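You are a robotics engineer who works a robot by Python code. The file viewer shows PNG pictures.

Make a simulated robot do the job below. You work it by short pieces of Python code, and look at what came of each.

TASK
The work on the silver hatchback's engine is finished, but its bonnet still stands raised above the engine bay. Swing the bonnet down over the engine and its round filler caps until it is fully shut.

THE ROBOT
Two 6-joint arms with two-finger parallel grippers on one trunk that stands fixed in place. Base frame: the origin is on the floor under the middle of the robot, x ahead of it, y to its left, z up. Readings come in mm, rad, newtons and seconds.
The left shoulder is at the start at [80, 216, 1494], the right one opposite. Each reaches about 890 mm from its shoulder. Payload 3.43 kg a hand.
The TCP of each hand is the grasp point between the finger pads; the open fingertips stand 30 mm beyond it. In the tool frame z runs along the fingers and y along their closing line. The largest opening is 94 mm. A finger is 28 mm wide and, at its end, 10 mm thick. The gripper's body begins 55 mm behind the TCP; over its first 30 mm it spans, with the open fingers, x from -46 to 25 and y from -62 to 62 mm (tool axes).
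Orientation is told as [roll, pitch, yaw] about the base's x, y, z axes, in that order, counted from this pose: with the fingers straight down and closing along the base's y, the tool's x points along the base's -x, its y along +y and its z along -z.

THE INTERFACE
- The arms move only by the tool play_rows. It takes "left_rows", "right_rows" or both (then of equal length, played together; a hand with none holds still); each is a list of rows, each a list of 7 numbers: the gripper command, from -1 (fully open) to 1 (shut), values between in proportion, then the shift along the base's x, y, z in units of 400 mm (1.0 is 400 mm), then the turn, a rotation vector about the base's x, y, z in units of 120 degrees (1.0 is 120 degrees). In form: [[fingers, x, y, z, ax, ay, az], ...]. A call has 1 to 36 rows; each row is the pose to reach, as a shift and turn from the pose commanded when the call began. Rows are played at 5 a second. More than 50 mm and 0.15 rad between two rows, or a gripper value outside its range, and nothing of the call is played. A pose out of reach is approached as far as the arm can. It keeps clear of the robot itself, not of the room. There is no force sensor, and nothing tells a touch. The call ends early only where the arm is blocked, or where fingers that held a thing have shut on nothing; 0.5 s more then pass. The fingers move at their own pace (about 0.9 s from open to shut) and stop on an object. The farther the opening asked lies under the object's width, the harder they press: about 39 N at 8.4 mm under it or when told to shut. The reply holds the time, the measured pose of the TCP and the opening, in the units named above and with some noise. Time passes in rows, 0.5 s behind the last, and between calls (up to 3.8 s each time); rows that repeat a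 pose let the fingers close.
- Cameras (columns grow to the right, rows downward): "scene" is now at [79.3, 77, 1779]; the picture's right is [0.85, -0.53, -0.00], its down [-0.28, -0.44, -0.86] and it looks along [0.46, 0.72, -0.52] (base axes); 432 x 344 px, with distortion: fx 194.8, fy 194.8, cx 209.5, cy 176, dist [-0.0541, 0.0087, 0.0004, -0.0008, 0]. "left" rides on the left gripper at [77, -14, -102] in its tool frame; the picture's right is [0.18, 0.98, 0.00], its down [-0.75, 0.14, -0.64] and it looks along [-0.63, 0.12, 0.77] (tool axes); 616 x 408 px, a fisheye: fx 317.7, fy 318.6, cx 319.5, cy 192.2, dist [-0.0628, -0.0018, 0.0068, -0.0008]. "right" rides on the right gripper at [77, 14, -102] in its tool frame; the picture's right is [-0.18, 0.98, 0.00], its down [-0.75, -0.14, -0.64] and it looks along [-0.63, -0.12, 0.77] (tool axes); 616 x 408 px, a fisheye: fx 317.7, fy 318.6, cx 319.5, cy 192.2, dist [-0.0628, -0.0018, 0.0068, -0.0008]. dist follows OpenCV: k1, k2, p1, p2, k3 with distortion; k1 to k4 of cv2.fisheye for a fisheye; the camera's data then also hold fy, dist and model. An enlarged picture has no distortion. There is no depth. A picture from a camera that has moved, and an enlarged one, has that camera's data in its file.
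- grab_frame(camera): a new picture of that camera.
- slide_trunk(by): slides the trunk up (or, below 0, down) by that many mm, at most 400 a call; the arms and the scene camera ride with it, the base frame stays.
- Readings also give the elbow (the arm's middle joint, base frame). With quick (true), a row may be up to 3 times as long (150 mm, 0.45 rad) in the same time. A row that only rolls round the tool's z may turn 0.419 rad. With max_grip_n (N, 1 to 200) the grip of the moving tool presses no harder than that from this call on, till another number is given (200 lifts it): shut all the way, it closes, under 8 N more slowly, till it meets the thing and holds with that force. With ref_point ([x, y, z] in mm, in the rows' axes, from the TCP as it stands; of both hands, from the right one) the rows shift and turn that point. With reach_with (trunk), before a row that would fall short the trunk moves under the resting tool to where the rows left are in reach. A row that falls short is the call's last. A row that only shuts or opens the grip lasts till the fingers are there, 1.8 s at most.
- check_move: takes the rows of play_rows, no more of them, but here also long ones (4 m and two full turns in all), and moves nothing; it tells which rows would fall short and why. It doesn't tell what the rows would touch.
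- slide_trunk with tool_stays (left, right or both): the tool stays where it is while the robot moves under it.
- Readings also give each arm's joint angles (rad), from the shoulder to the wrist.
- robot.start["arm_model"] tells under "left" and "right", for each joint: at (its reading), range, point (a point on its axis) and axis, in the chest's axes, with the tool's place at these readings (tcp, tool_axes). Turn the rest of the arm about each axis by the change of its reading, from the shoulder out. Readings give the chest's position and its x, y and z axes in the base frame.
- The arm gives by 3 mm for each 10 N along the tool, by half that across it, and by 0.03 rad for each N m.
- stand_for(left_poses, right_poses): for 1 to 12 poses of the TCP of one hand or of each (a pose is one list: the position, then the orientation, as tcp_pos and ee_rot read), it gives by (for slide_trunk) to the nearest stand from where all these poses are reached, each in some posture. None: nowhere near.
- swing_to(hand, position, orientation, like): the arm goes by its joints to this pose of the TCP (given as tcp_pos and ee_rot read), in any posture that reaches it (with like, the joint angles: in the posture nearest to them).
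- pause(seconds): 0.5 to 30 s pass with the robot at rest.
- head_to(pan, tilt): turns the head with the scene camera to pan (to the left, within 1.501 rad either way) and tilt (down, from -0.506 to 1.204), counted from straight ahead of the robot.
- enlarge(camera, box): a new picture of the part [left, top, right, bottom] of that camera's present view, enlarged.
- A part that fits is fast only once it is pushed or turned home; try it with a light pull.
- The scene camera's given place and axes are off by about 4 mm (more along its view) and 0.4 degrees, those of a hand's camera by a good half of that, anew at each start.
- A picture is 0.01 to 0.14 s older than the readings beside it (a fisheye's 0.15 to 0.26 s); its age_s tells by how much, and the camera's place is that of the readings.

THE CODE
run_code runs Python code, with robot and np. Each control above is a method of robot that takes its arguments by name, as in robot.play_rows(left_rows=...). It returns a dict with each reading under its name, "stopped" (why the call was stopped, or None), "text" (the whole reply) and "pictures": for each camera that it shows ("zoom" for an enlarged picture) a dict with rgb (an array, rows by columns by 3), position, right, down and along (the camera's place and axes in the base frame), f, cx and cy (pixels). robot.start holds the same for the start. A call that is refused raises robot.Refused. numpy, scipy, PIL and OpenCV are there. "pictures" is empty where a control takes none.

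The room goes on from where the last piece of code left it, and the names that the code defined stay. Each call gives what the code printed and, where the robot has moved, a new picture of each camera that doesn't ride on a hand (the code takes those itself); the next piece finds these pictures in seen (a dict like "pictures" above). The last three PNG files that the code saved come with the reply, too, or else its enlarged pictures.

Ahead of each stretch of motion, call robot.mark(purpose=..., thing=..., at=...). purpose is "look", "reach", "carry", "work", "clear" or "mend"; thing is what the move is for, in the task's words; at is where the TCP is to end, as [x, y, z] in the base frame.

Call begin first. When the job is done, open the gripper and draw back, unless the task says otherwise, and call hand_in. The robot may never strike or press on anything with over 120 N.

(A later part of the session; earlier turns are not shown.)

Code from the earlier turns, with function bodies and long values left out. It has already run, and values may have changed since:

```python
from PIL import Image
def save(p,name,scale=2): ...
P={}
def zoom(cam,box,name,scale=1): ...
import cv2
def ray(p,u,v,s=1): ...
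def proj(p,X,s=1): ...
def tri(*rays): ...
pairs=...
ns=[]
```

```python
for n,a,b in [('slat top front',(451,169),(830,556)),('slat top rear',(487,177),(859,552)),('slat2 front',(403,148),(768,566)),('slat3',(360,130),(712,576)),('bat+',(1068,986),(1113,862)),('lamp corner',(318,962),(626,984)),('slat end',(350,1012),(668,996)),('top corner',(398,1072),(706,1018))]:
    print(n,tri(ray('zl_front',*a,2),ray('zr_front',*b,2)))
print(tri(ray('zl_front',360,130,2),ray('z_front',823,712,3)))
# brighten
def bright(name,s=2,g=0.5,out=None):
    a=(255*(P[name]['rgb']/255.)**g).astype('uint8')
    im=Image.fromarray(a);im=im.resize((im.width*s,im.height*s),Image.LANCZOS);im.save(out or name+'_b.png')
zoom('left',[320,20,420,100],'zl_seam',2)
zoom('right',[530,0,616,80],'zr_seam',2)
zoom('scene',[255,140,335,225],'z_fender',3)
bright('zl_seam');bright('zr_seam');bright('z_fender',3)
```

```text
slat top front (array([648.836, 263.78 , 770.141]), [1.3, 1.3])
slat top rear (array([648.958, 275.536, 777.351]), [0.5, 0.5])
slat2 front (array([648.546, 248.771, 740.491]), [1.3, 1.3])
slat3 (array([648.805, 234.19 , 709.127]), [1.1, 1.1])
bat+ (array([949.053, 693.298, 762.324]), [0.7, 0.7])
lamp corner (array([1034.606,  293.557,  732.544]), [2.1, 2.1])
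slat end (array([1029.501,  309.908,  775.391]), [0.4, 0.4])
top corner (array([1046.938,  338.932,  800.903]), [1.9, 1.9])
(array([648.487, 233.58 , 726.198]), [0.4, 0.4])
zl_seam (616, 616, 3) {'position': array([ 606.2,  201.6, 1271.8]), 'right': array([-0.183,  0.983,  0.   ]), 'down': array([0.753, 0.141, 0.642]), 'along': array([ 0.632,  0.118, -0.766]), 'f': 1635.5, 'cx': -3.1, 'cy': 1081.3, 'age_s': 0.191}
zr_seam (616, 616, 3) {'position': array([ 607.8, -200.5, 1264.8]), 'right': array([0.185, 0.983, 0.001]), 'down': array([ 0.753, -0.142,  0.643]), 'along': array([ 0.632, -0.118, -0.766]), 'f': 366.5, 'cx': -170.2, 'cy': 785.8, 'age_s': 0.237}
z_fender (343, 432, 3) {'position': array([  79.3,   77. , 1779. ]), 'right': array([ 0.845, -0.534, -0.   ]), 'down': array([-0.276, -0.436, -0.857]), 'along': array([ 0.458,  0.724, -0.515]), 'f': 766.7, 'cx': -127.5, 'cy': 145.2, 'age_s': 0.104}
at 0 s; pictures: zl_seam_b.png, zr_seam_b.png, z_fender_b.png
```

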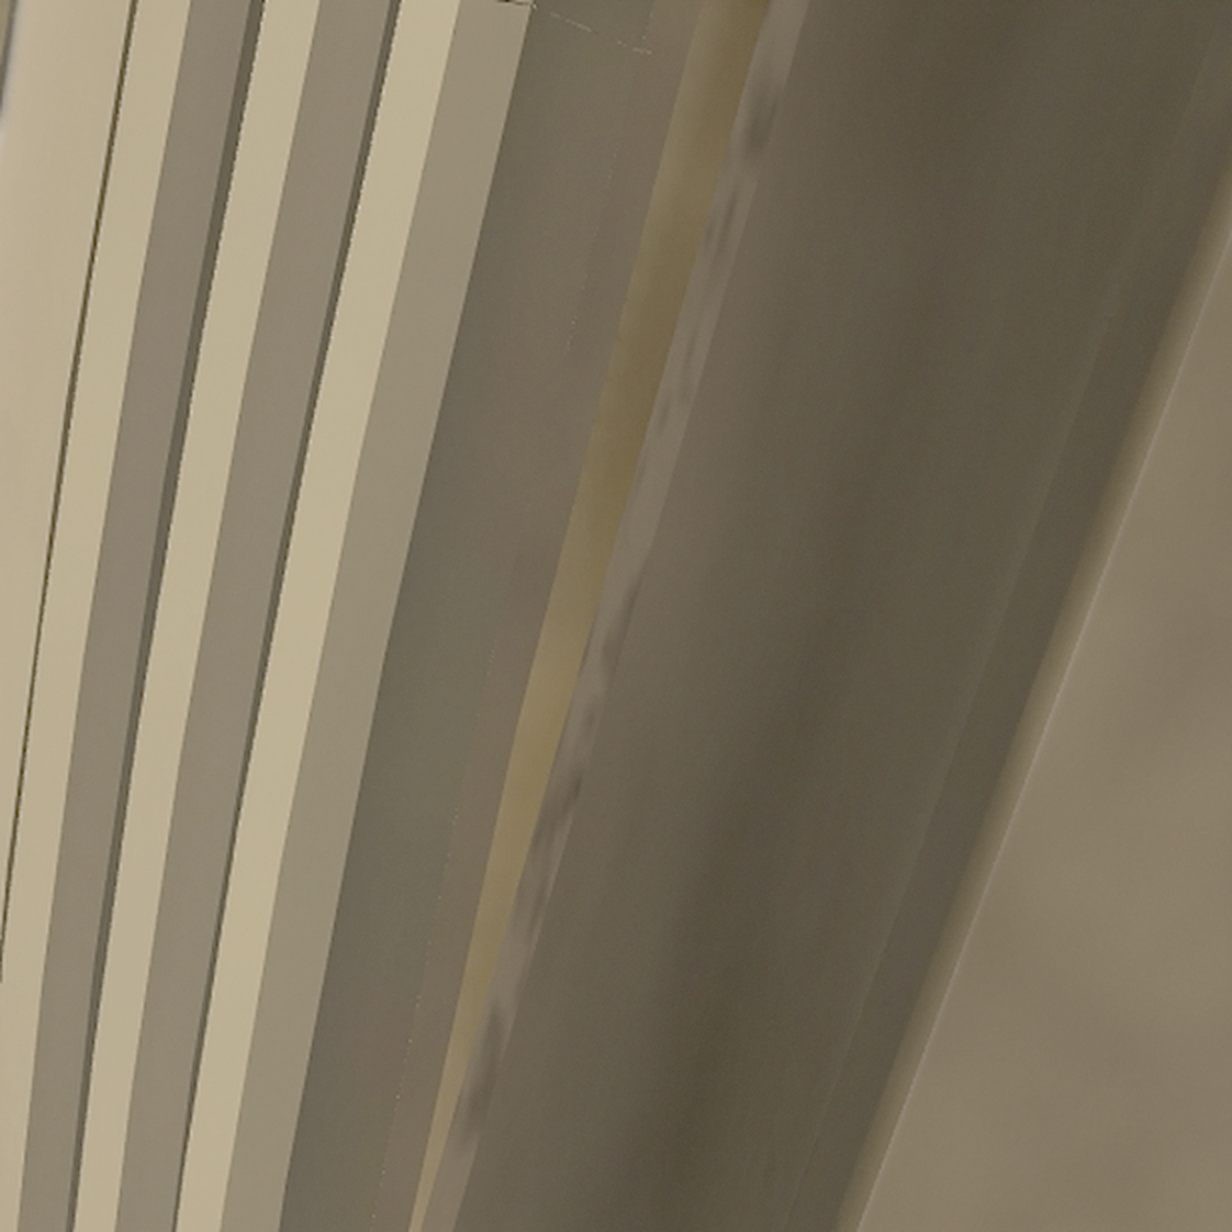

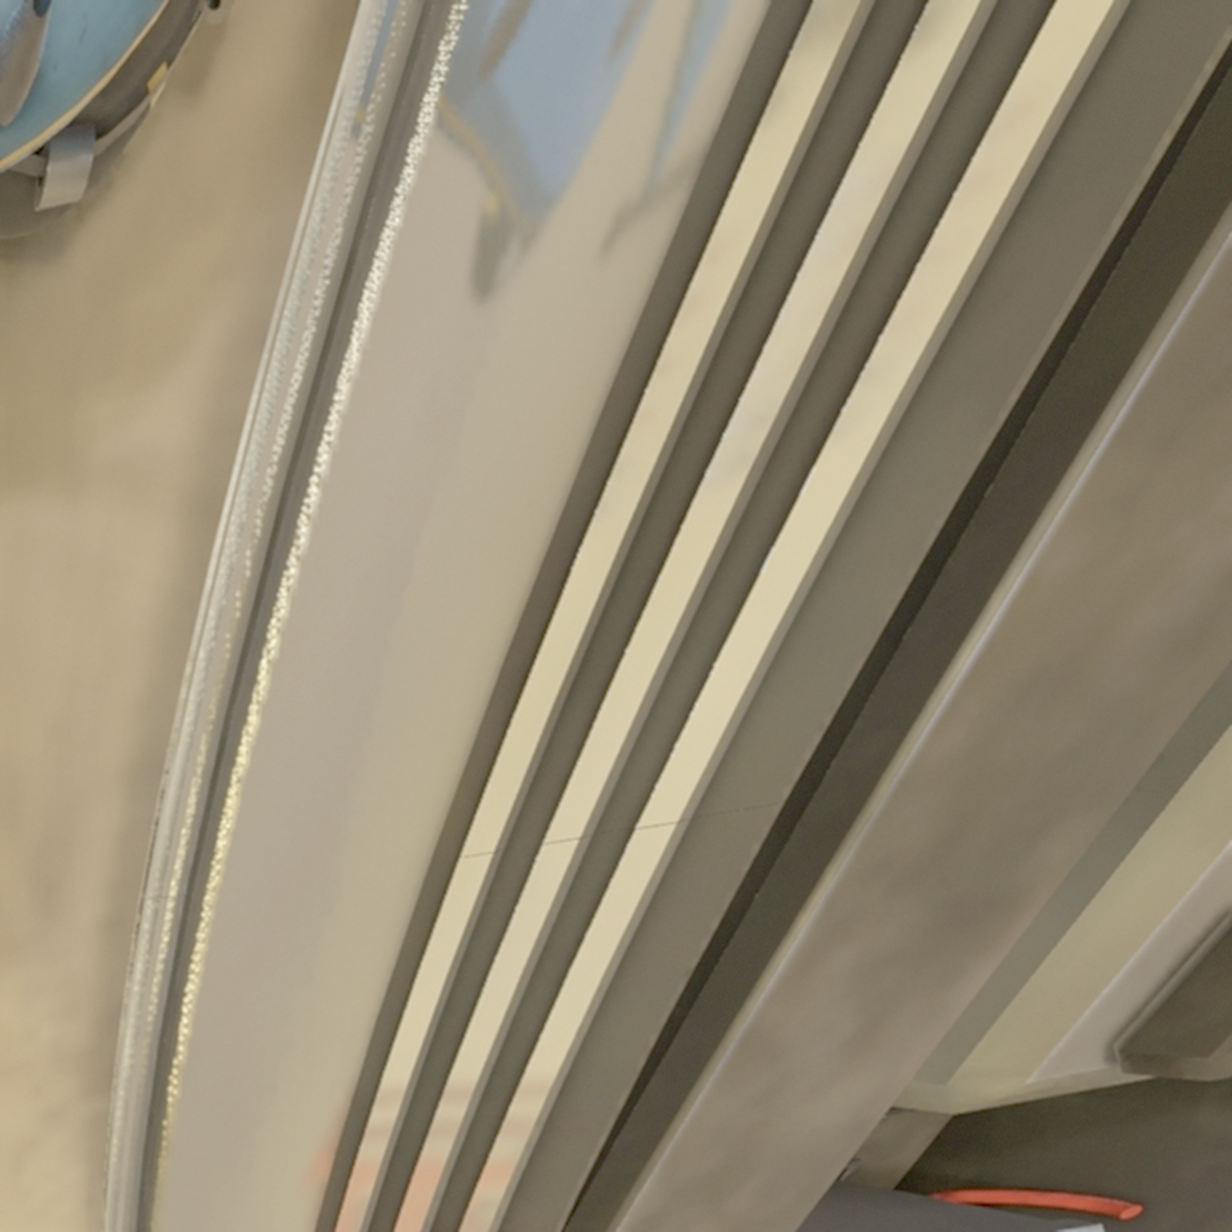

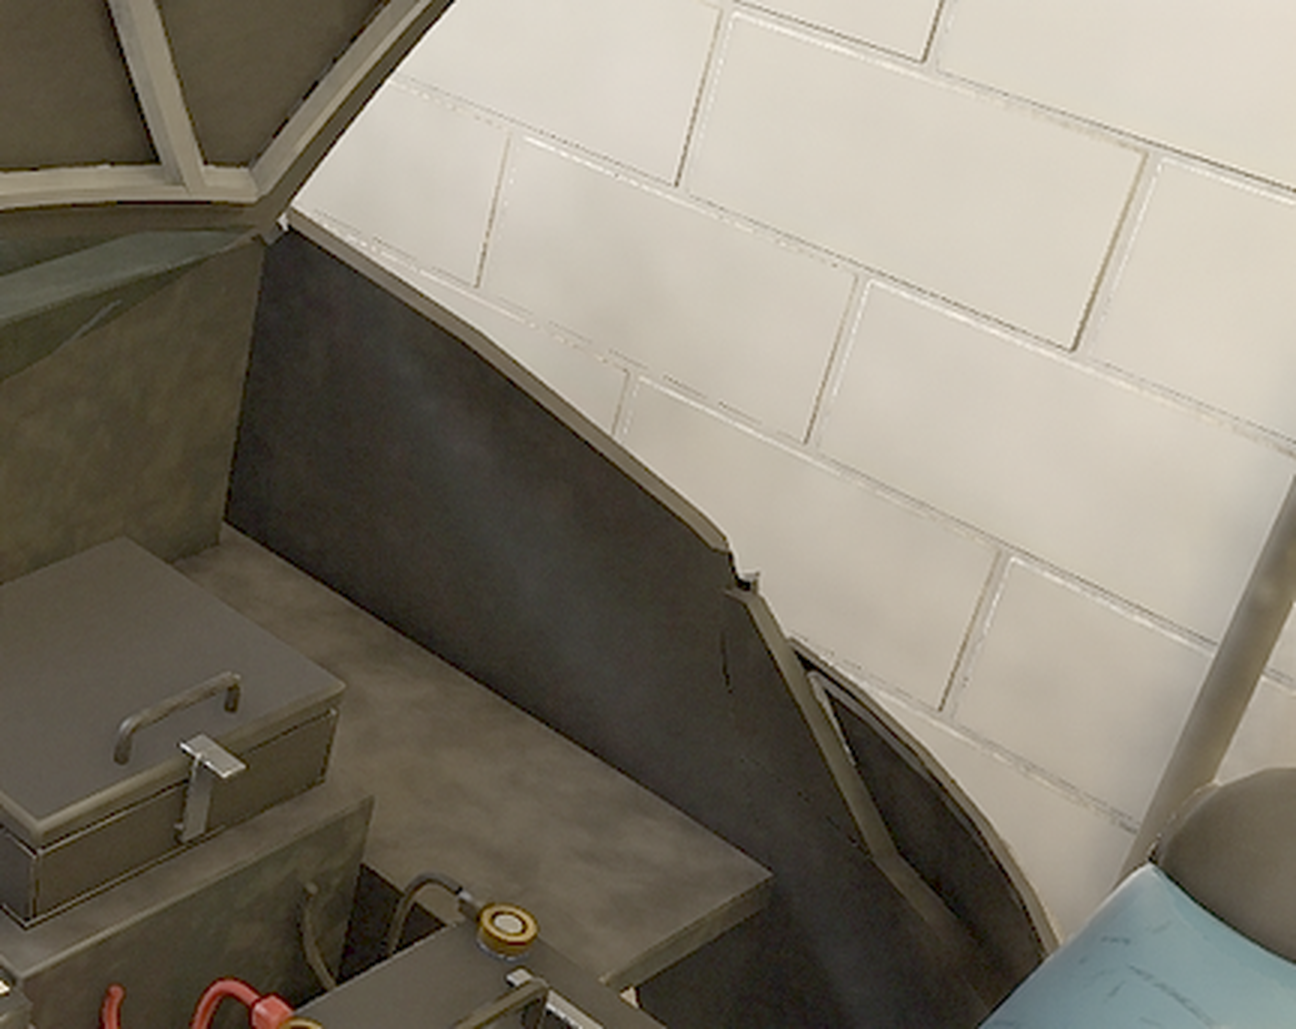

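```python
print(tri(ray('zl_seam',690,58,2),ray('zr_seam',783,803,2)),tri(ray('zl_seam',642,50,2),ray('zr_seam',776,804,2)))
zoom('scene',[248,42,284,72],'z_h2',3);bright('z_h2',3,0.45)
zoom('scene',[60,185,120,235],'z_lc',3);bright('z_lc',3,0.45)
zoom('scene',[245,140,290,176],'z_rc',3);bright('z_rc',3,0.45)
bright('z_h2',3,0.45);bright('z_lc',3,0.45);bright('z_rc',3,0.45)
```

```text
(array([648.814, 296.288, 799.493]), [0.5, 0.5]) (array([648.514, 289.55 , 803.227]), [0.8, 0.8])
z_h2 (343, 432, 3) {'position': array([  79.3,   77. , 1779. ]), 'right': array([ 0.845, -0.534, -0.   ]), 'down': array([-0.276, -0.436, -0.857]), 'along': array([ 0.458,  0.724, -0.515]), 'f': 2039.6, 'cx': -393.9, 'cy': 1451.7, 'age_s': 0.104}
z_lc (343, 432, 3) {'position': array([  79.3,   77. , 1779. ]), 'right': array([ 0.845, -0.534, -0.   ]), 'down': array([-0.276, -0.436, -0.857]), 'along': array([ 0.458,  0.724, -0.515]), 'f': 1286.3, 'cx': 1024.5, 'cy': -59.9, 'age_s': 0.104}
z_rc (343, 432, 3) {'position': array([  79.3,   77. , 1779. ]), 'right': array([ 0.845, -0.534, -0.   ]), 'down': array([-0.276, -0.436, -0.857]), 'along': array([ 0.458,  0.724, -0.515]), 'f': 1832.1, 'cx': -334.4, 'cy': 343.0, 'age_s': 0.104}
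at 0 s; pictures: z_h2_b.png, z_lc_b.png, z_rc_b.png
```

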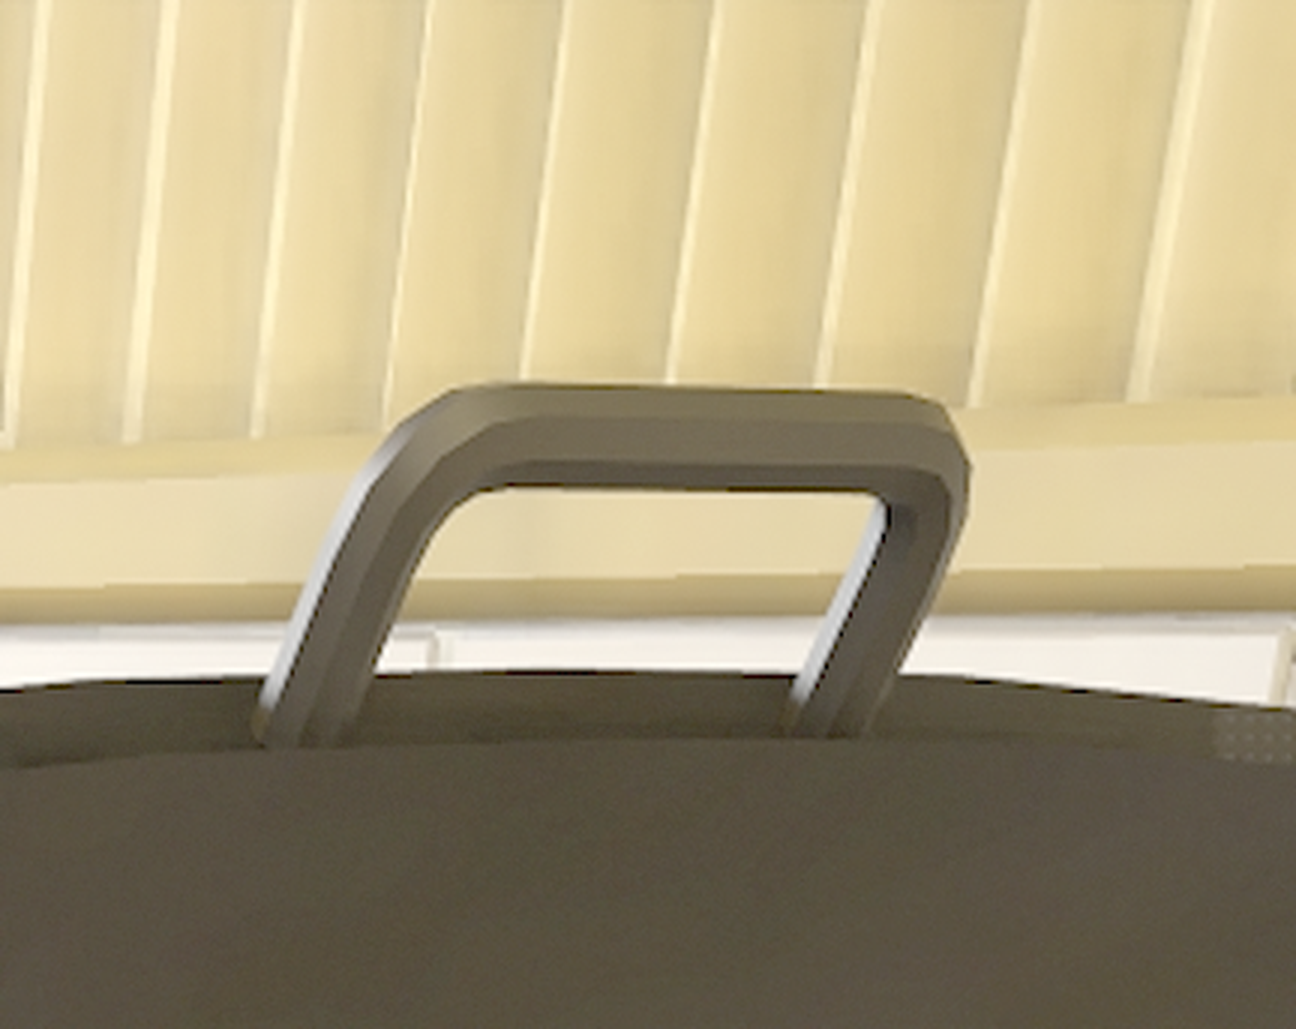

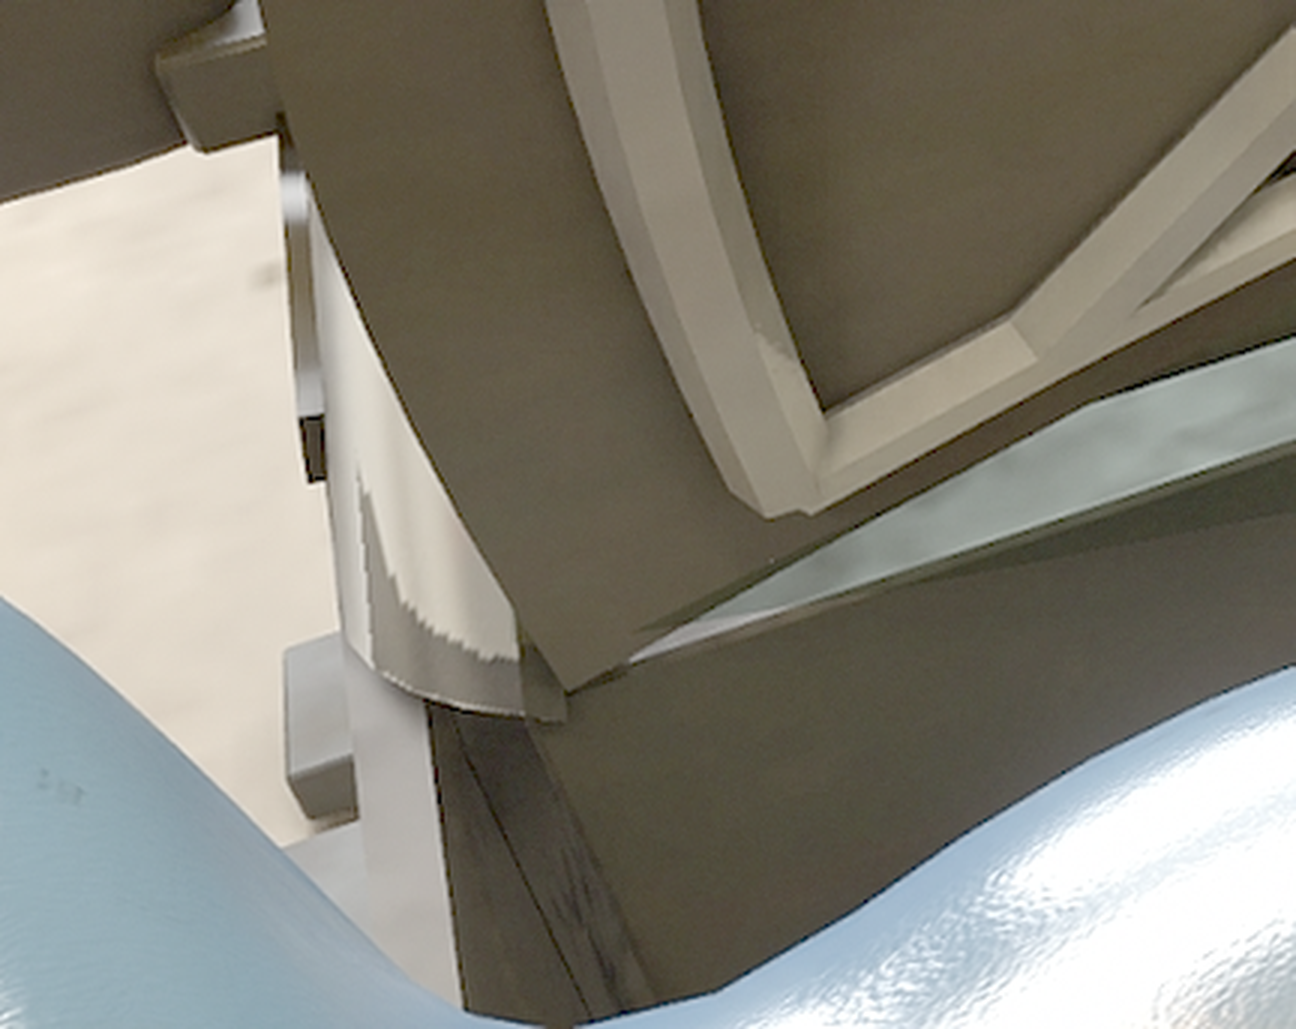

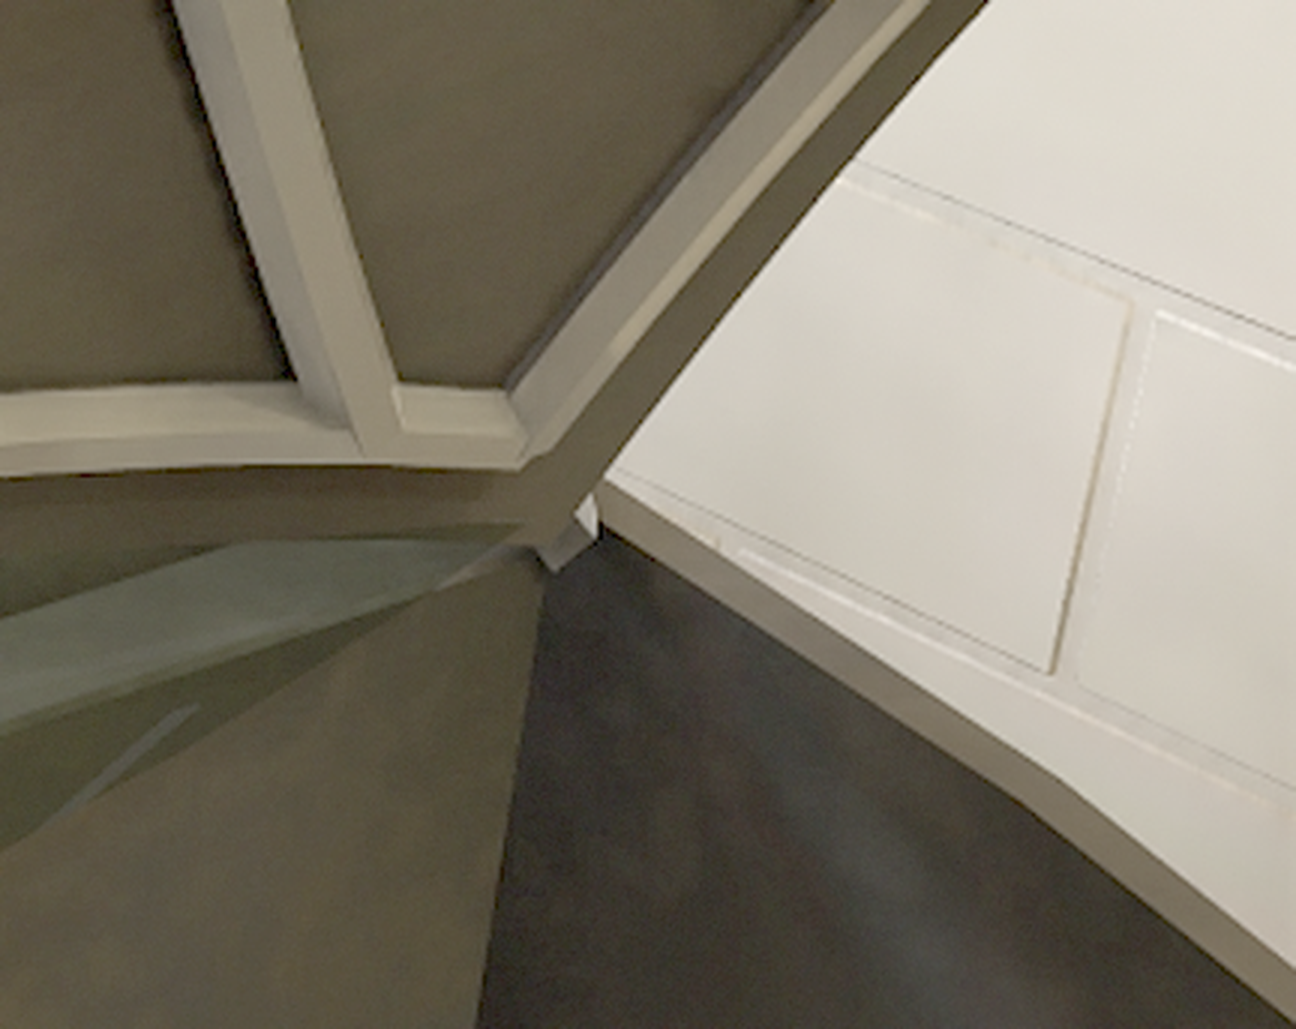

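```python
e=np.array([1.,0.004,0]);e/=np.linalg.norm(e)
c0=np.array([648.7,290,0])@e
def refl(o,d): return o-2*(o@e-c0)*e, d-2*(d@e)*e
print('corner',tri(ray('z_rc',548,547,3),refl(*ray('z_lc',567,692,3))))
print('body corner',tri(ray('z_rc',555,572,3),refl(*ray('z_lc',566,722,3))))
print('body corner2',tri(ray('z_rc',598,537,3),refl(*ray('z_lc',524,717,3))))
print('frame',tri(ray('z_rc',506,391,3),refl(*ray('z_lc',824,412,3))))
print('frame',tri(ray('z_rc',522,466,3),refl(*ray('z_lc',812,514,3))))
print('notch',tri(ray('z_fender',730,555,3),ray('zr_front',935,1212,2)))
zoom('right',[540,190,616,275],'zr_fender',2);bright('zr_fender')
zoom('scene',[275,55,335,125],'z_rfc',3);bright('z_rfc',3)
zoom('scene',[60,90,160,175],'z_lfc',3);bright('z_lfc',3)
bright('zr_fender');bright('z_rfc',3);bright('z_lfc',3)
```

```text
corner (array([1384.405, 1184.053,  979.824]), [2.0, 2.0])
body corner (array([1387.376, 1182.099,  970.86 ]), [1.9, 1.9])
body corner2 (array([1394.561, 1172.531,  985.136]), [2.5, 2.5])
frame (array([1295.14 , 1134.816, 1077.811]), [0.7, 0.7])
frame (array([1306.648, 1133.13 , 1048.794]), [2.2, 2.2])
notch (array([1479.489,  809.583,  851.024]), [7.0, 7.0])
zr_fender (616, 616, 3) {'position': array([ 607.8, -200.5, 1264.8]), 'right': array([0.185, 0.983, 0.001]), 'down': array([ 0.753, -0.142,  0.643]), 'along': array([ 0.632, -0.118, -0.766]), 'f': 830.6, 'cx': -724.2, 'cy': 125.8, 'age_s': 0.237}
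z_rfc (343, 432, 3) {'position': array([  79.3,   77. , 1779. ]), 'right': array([ 0.845, -0.534, -0.   ]), 'down': array([-0.276, -0.436, -0.857]), 'along': array([ 0.458,  0.724, -0.515]), 'f': 893.9, 'cx': -237.0, 'cy': 579.7, 'age_s': 0.104}
z_lfc (343, 432, 3) {'position': array([  79.3,   77. , 1779. ]), 'right': array([ 0.845, -0.534, -0.   ]), 'down': array([-0.276, -0.436, -0.857]), 'along': array([ 0.458,  0.724, -0.515]), 'f': 755.0, 'cx': 613.1, 'cy': 346.8, 'age_s': 0.104}
at 0 s; pictures: zr_fender_b.png, z_rfc_b.png, z_lfc_b.png
```

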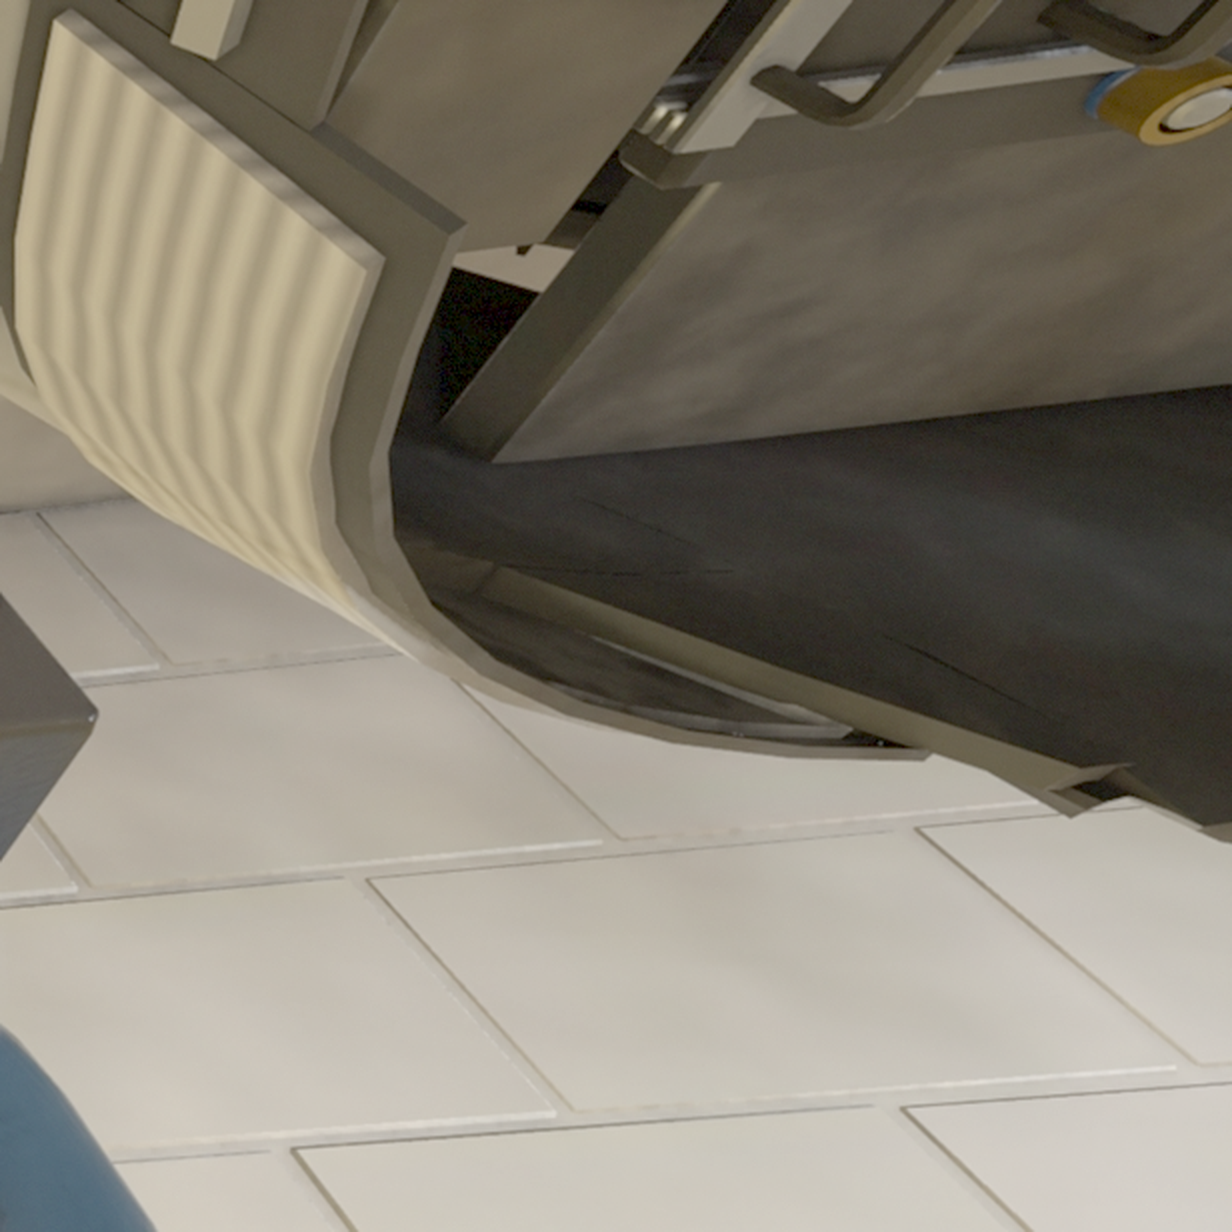

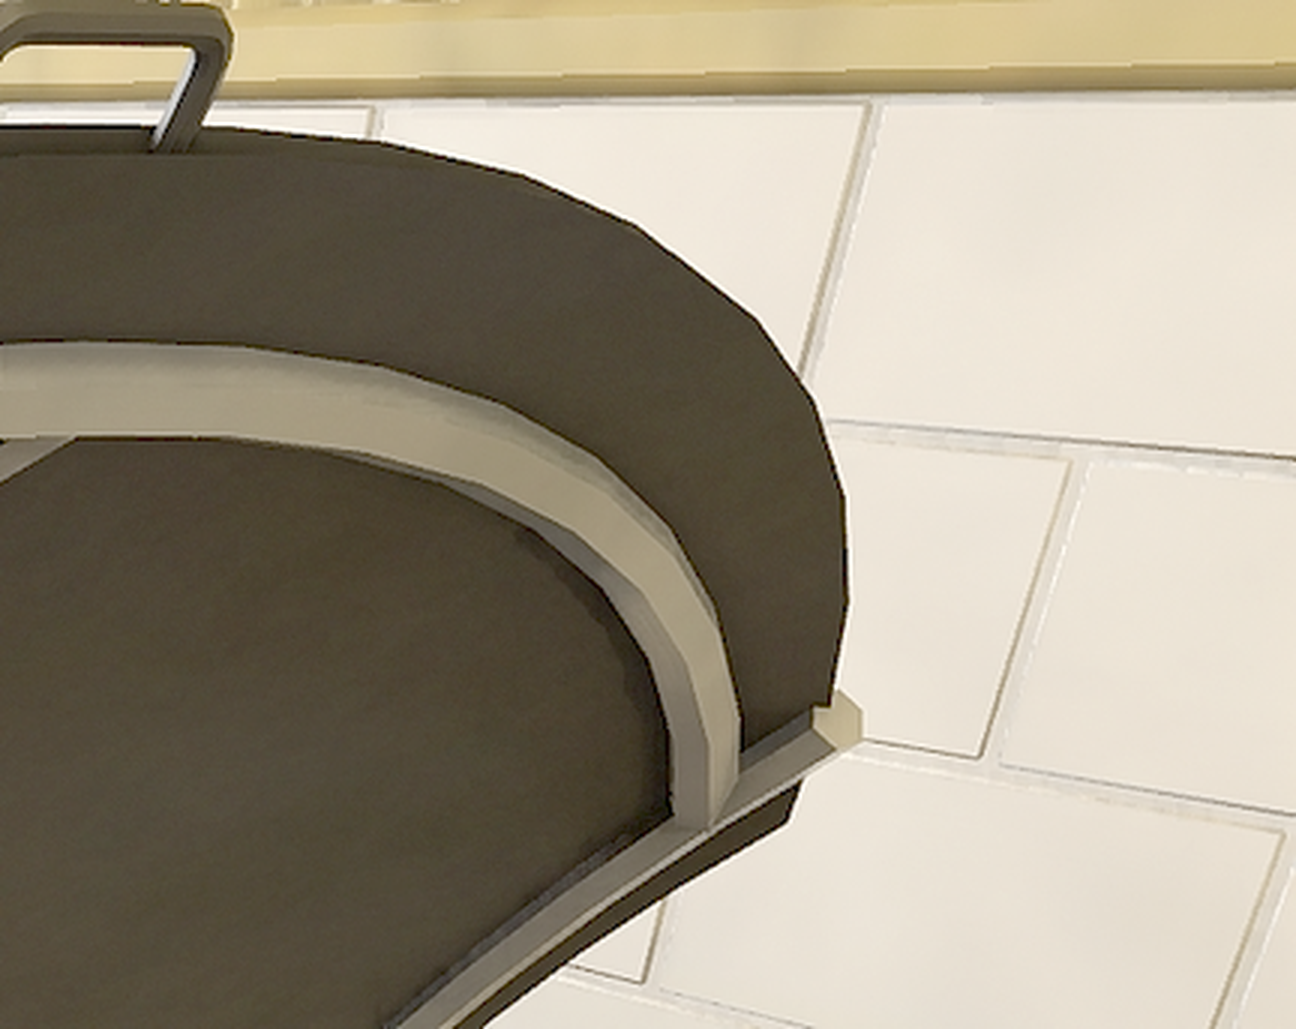

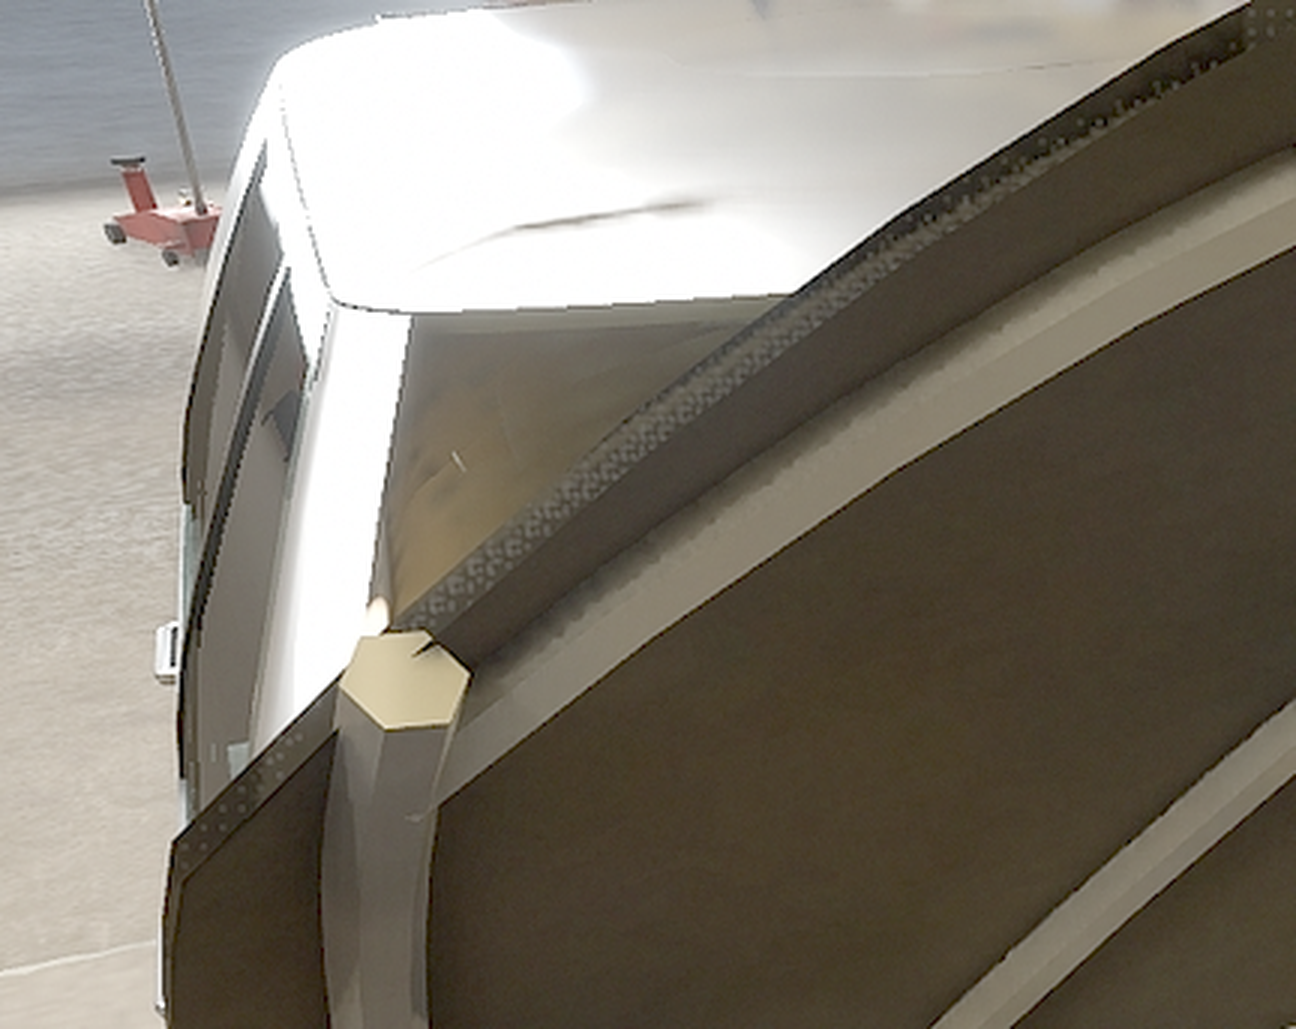

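```python
from scipy.spatial.transform import Rotation as Rot, Slerp
from scipy.optimize import least_squares
AM=robot.start['arm_model']['left']
R0=np.diag([-1.,1,-1])
def fk(q,chest=np.array([0,0,1494.3])):
    R=np.eye(3);t=np.zeros(3);pts=[]
    for i in range(7):
        a=np.array(AM['axis'][i],float);p=np.array(AM['point'][i],float)
        pts.append(R@p+t+chest)
        if np.linalg.norm(a)<.5: continue
        Ri=Rot.from_rotvec(a/np.linalg.norm(a)*(q[i]-AM['at'][i])).as_matrix()
        t=t+R@(p-Ri@p);R=R@Ri
    return R@np.array(AM['tcp'])+t+chest,R@np.array(AM['tool_axes']).T,pts
idx=[0,1,3,4,5,6]
lo=np.array(AM['range'])[idx,0];hi=np.array(AM['range'])[idx,1]
def ik(p,R,q0,cz=1494.3):
    def f(x):
        q=np.zeros(7);q[idx]=x
        a,b,_=fk(q,np.array([0,0,cz]))
        return np.r_[a-p,200*Rot.from_matrix(b@R.T).as_rotvec()]
    r=least_squares(f,np.clip(np.array(q0)[idx],lo+1e-4,hi-1e-4),bounds=(lo,hi))
    q=np.zeros(7);q[idx]=r.x
    return q,np.linalg.norm(r.fun)
def ori(a,b):
    a=np.radians(a);b=np.radians(b)
    d0=np.array([0,np.cos(b),-np.sin(b)]);X=np.array([1.,0,0])
    z=np.sin(a)*X+np.cos(a)*d0;x=-np.cos(a)*X+np.sin(a)*d0
    return np.stack([x,np.cross(z,x),z],1)
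def Rof(r): return Rot.from_euler('xyz',r).as_matrix()@R0
def rows_of(poses,grips,p0,Rc):
    return [[float(g)]+list(map(float,(p-p0)/400))+list(map(float,Rot.from_matrix(R@Rc.T).as_rotvec()/np.radians(120))) for (p,R),g in zip(poses,grips)]
def ease(n,k=3):
    w=np.minimum(1,np.minimum(np.arange(1,n+1),np.arange(n,0,-1))/(k+1.))
    return np.cumsum(w)/w.sum()
cmd_p=np.array([682.3,215.5,1171.5]);cmd_R=R0.copy()
bar=np.array([648.,611,1800])
Rg=ori(38,45)
pre=bar-90*Rg[:,2]
# bezier, arriving from outside
ctrl=np.array([600,430,1800.])
tt=np.linspace(0,1,400)[:,None]
B=(1-tt)**2*cmd_p+2*tt*(1-tt)*ctrl+tt**2*pre
L=np.r_[0,np.cumsum(np.linalg.norm(np.diff(B,axis=0),axis=1))]
ss=ease(21)
sl=Slerp([0,1],Rot.from_matrix([cmd_R,Rg]))
poses=[(np.array([np.interp(s*L[-1],L,B[:,i]) for i in range(3)]),sl(min(s,1)).as_matrix()) for s in ss]
q=np.array(AM['at'])
for p,R in poses:
    q,er=ik(p,R,q);print(p.round(),q.round(2),round(er,1))
gr=[-1+s*(2*(1-36/94)) for s in ss]
rows1=rows_of(poses,gr,cmd_p,cmd_R)
print(robot.check_move(left_rows=rows1)['text'])
H=np.array([648,1184,1010.])
for th in range(0,66,5):
    b=H+Rot.from_rotvec([np.radians(th),0,0]).apply(bar-H)
    R=ori(38,45-20*th/65)
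    cz=1494.3 if th<40 else 1294
    q,er=ik(b-16*R[:,2],R,q,cz);print(th,b.round(),q.round(2),round(er,1),fk(q,np.array([0,0,cz]))[2][3].round())
```

```text
[ 681.  219. 1182.] [ 0.    0.85  0.    1.16 -0.01 -2.01 -0.01] 0.0
[ 678.  226. 1202.] [ 0.01  0.86  0.    1.2  -0.04 -2.01 -0.03] 10.5
[ 674.  237. 1232.] [ 0.01  0.86  0.    1.27 -0.08 -2.01 -0.07] 25.2
[ 669.  251. 1273.] [ 0.02  0.86  0.    1.37 -0.13 -2.01 -0.13] 42.1
[ 664.  265. 1313.] [ 0.03  0.87  0.    1.47 -0.2  -2.01 -0.2 ] 55.8
[ 658.  280. 1353.] [ 0.03  0.89  0.    1.54 -0.28 -2.01 -0.28] 66.5
[ 653.  296. 1393.] [ 0.04  0.92  0.    1.6  -0.36 -2.01 -0.37] 74.4
[ 648.  311. 1433.] [ 0.04  0.96  0.    1.64 -0.44 -2.01 -0.46] 79.8
[ 643.  327. 1473.] [ 0.05  1.02  0.    1.65 -0.51 -2.01 -0.55] 82.6
[ 638.  343. 1513.] [ 0.06  1.09  0.    1.65 -0.57 -2.01 -0.63] 83.3
[ 632.  360. 1552.] [ 0.08  1.17  0.    1.62 -0.61 -2.01 -0.71] 81.9
[ 627.  378. 1591.] [ 0.11  1.26  0.    1.58 -0.63 -2.01 -0.77] 78.7
[ 622.  396. 1630.] [ 0.14  1.35  0.    1.52 -0.63 -2.01 -0.82] 73.5
[ 617.  416. 1668.] [ 0.18  1.45  0.    1.44 -0.6  -2.01 -0.86] 66.4
[ 612.  436. 1706.] [ 0.23  1.57  0.    1.33 -0.54 -2.01 -0.88] 56.7
[ 607.  458. 1743.] [ 0.29  1.7   0.    1.2  -0.46 -2.01 -0.89] 43.6
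[ 602.  482. 1779.] [ 0.36  1.81  0.    1.07 -0.37 -2.01 -0.9 ] 26.2
[ 598.  510. 1812.] [ 0.43  1.88  0.    1.02 -0.28 -2.01 -0.92] 4.8
[ 595.  533. 1834.] [ 0.48  1.93  0.    0.94 -0.23 -1.95 -0.94] 0.0
[ 593.  551. 1846.] [ 0.52  1.97  0.    0.88 -0.19 -1.88 -0.95] 0.0
[ 593.  561. 1850.] [ 0.54  1.98  0.    0.84 -0.17 -1.85 -0.96] 0.0
left hand would fall short: row 2, 3, 4, 5, 6, 7, 8, 9, 10, 11, 12, 13, 14, 15, 16, 17, 18, 19, 20, 21 (row 2: joint 5 at its end (1 is at the shoulder); short by 20.0 mm and 0.017 rad; another posture of the arm reaches the last pose; with reach_with the robot looks for a place from which the rows are in reach)
0 [ 648.  611. 1800.] [ 0.56  1.96  0.    0.67 -0.14 -1.65 -0.93] 0.0 [ 352.  387. 1666.]
5 [ 648.  544. 1747.] [ 0.44  1.68  0.    1.19 -0.27 -1.88 -0.96] 0.0 [ 402.  367. 1571.]
10 [ 648.  483. 1688.] [ 0.31  1.48  0.    1.5  -0.42 -1.97 -0.99] 0.0 [ 427.  326. 1498.]
15 [ 648.  426. 1625.] [ 0.18  1.29  0.    1.71 -0.56 -1.99 -1.  ] 0.0 [ 432.  279. 1428.]
20 [ 648.  375. 1556.] [ 0.06  1.09  0.    1.87 -0.67 -1.95 -0.98] 0.0 [ 418.  234. 1360.]
25 [ 648.  331. 1484.] [-0.05  0.89  0.    1.95 -0.76 -1.86 -0.9 ] 0.0 [ 385.  199. 1296.]
30 [ 648.  293. 1408.] [-0.15  0.7   0.    1.98 -0.83 -1.75 -0.77] 0.0 [ 339.  177. 1242.]
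35 [ 648.  262. 1328.] [-0.22  0.53  0.    1.93 -0.88 -1.63 -0.61] 0.0 [ 290.  168. 1201.]
40 [ 648.  237. 1247.] [-0.28  0.8   0.    1.92 -0.98 -1.79 -0.81] 0.0 [ 353.  137. 1067.]
45 [ 648.  220. 1163.] [-0.32  0.61  0.    1.9  -1.   -1.68 -0.64] 0.0 [ 306.  140. 1019.]
50 [ 648.  211. 1079.] [-0.35  0.46  0.    1.82 -1.02 -1.56 -0.45] 0.0 [263. 149. 986.]
55 [648. 208. 994.] [-0.36  0.35  0.    1.68 -1.06 -1.44 -0.25] 0.0 [230. 160. 967.]
60 [648. 213. 909.] [-0.35  0.3   0.    1.48 -1.13 -1.31 -0.03] 0.0 [213. 167. 959.]
65 [648. 226. 825.] [-0.33  0.3   0.    1.19 -1.23 -1.18  0.22] 0.0 [215. 169. 959.]
at 0 s; pictures: scene
```

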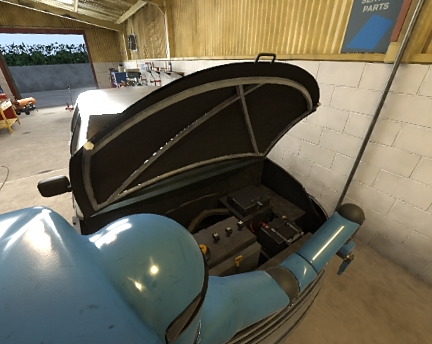

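```python
qs=np.array(AM['at'])
qp,er=ik(pre,Rg,[0.54,1.98,0,0.84,-0.17,-1.85,-0.96])
def jpath(s):
    q=qs+(qp-qs)*s
    q[0]=qs[0]+(qp[0]-qs[0])*s**1.6
    q[5]+=0.08*np.sin(np.pi*s)
    return q
S=np.linspace(0,1,300)
B=np.array([fk(jpath(s))[0] for s in S])
L=np.r_[0,np.cumsum(np.linalg.norm(np.diff(B,axis=0),axis=1))]
ss=np.interp(ease(21)*L[-1],L,S)
poses=[fk(jpath(s))[:2] for s in ss]
poses=[(p,Rot.from_matrix(R).as_matrix()) for p,R in poses]
poses[-1]=(pre,Rg)
pp=cmd_p
for p,R in poses:
    tip=p+30*R[:,2]
    print(p.round(),R[:,2].round(2),round(np.linalg.norm(p-pp)),'tip radius',round(np.hypot(tip[1]-1184,tip[2]-1000)));pp=p
gr=[-1+s*(2*(1-40/94)) for s in ss]
rows1=rows_of(poses,gr,cmd_p,cmd_R)
print(robot.check_move(left_rows=rows1)['text'])
```

```text
[ 688.  217. 1182.] [ 0.02  0.   -1.  ] 12 tip radius 979
[ 701.  220. 1201.] [ 0.06  0.01 -1.  ] 23 tip radius 979
[ 718.  227. 1231.] [ 0.12  0.02 -0.99] 35 tip radius 978
[ 738.  239. 1271.] [ 0.19  0.03 -0.98] 46 tip radius 974
[ 754.  254. 1311.] [ 0.26  0.05 -0.97] 46 tip radius 970
[ 767.  272. 1353.] [ 0.32  0.07 -0.95] 46 tip radius 966
[ 775.  292. 1394.] [ 0.38  0.09 -0.92] 46 tip radius 962
[ 780.  313. 1435.] [ 0.43  0.12 -0.9 ] 46 tip radius 958
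[ 782.  336. 1475.] [ 0.47  0.15 -0.87] 46 tip radius 956
[ 779.  359. 1515.] [ 0.51  0.18 -0.84] 46 tip radius 955
[ 773.  383. 1555.] [ 0.55  0.21 -0.81] 46 tip radius 955
[ 763.  407. 1593.] [ 0.57  0.25 -0.78] 46 tip radius 957
[ 750.  431. 1631.] [ 0.6   0.28 -0.75] 46 tip radius 961
[ 734.  455. 1667.] [ 0.61  0.32 -0.72] 46 tip radius 967
[ 714.  477. 1703.] [ 0.62  0.36 -0.69] 46 tip radius 975
[ 692.  499. 1738.] [ 0.63  0.41 -0.66] 46 tip radius 984
[ 666.  519. 1771.] [ 0.63  0.45 -0.63] 46 tip radius 995
[ 639.  537. 1803.] [ 0.63  0.49 -0.6 ] 46 tip radius 1008
[ 616.  550. 1827.] [ 0.62  0.52 -0.58] 35 tip radius 1019
[ 601.  557. 1843.] [ 0.62  0.55 -0.56] 23 tip radius 1027
[ 593.  561. 1850.] [ 0.62  0.56 -0.56] 12 tip radius 1031
every row is in reach
at 0 s; pictures: scene
```

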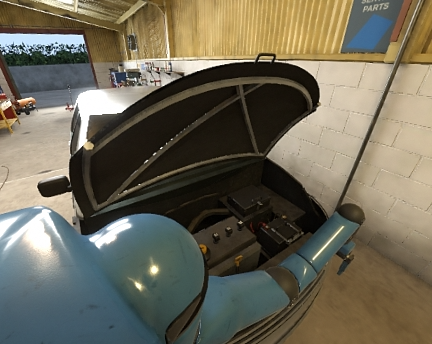

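```python
def jpath(s):
    q=qs+(qp-qs)*s
    q[0]=qs[0]+(qp[0]-qs[0])*s**2.0
    b=np.sin(np.pi*s)
    q[1]-=0.14*b; q[3]+=0.30*b
    q[5]+=0.02*b
    return q
B=np.array([fk(jpath(s))[0] for s in S])
L=np.r_[0,np.cumsum(np.linalg.norm(np.diff(B,axis=0),axis=1))]
ss=np.interp(ease(21)*L[-1],L,S)
poses=[fk(jpath(s))[:2] for s in ss]
poses=[(p,Rot.from_matrix(R).as_matrix()) for p,R in poses]
poses[-1]=(pre,Rg)
print(np.array([p for p,R in poses]).round())
gr=[-1+s*(2*(1-40/94)) for s in ss]
rows1=rows_of(poses,gr,cmd_p,cmd_R)
ck=robot.check_move(left_rows=rows1)['text'];print(ck)
if ck.startswith('every row'):
    robot.mark(purpose='reach',thing="the bonnet's handle",at=list(map(float,pre)))
    r=robot.play_rows(left_rows=rows1);print(r['text'])
    cmd_p,cmd_R=poses[-1]
    P['l1']=robot.grab_frame(camera='left')['pictures']['left'];bright('l1',2,0.7)
    zoom('scene',[230,15,310,85],'s1',3)
```

```text
[[ 687.  216. 1182.]
 [ 697.  218. 1203.]
 [ 711.  222. 1234.]
 [ 727.  230. 1276.]
 [ 739.  241. 1319.]
 [ 749.  255. 1362.]
 [ 755.  271. 1404.]
 [ 759.  290. 1446.]
 [ 760.  311. 1487.]
 [ 758.  334. 1527.]
 [ 753.  358. 1566.]
 [ 745.  383. 1604.]
 [ 735.  408. 1640.]
 [ 721.  434. 1676.]
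 [ 705.  460. 1710.]
 [ 685.  484. 1744.]
 [ 662.  508. 1776.]
 [ 636.  531. 1806.]
 [ 615.  546. 1829.]
 [ 600.  556. 1843.]
 [ 593.  561. 1850.]]
every row is in reach
time_s: 4.8
left_tcp_pos: [592.4, 561.3, 1850.4]
left_ee_rot: [0.904, -0.448, -0.508]
left_width: 39.1
left_joint angles: [0.541, 1.986, 0.0, 0.84, -0.166, -1.852, -0.958]
left_elbow: [352.7, 378.4, 1675.2]
right_tcp_pos: [682.5, -214.4, 1161.8]
right_ee_rot: [-0.001, 0.0, -0.001]
right_width: 94.0
right_joint angles: [0.0, 0.841, 0.0, 1.124, 0.0, -1.965, 0.0]
right_elbow: [374.8, -218.4, 1278.6]
left joints allow a turn about the tool's z of: [1.92, -3.84]
trunk travel left (down, up): [-825.0, 15.0]
chest position: [-0.1, 0.7, 1494.3]
chest axes: [[1.0, 0.0, -0.0004], [0.0, 1.0, 0.0], [0.0004, 0.0, 1.0]]
head pan, tilt: [1.007, 0.541]
s1 (343, 432, 3) {'position': array([  79.4,   77. , 1779. ]), 'right': array([ 0.845, -0.534, -0.   ]), 'down': array([-0.276, -0.436, -0.857]), 'along': array([ 0.458,  0.724, -0.515]), 'f': 866.5, 'cx': -65.8, 'cy': 753.3, 'age_s': 0.11}
at 5 s; pictures: scene, l1_b.png, s1.png
```

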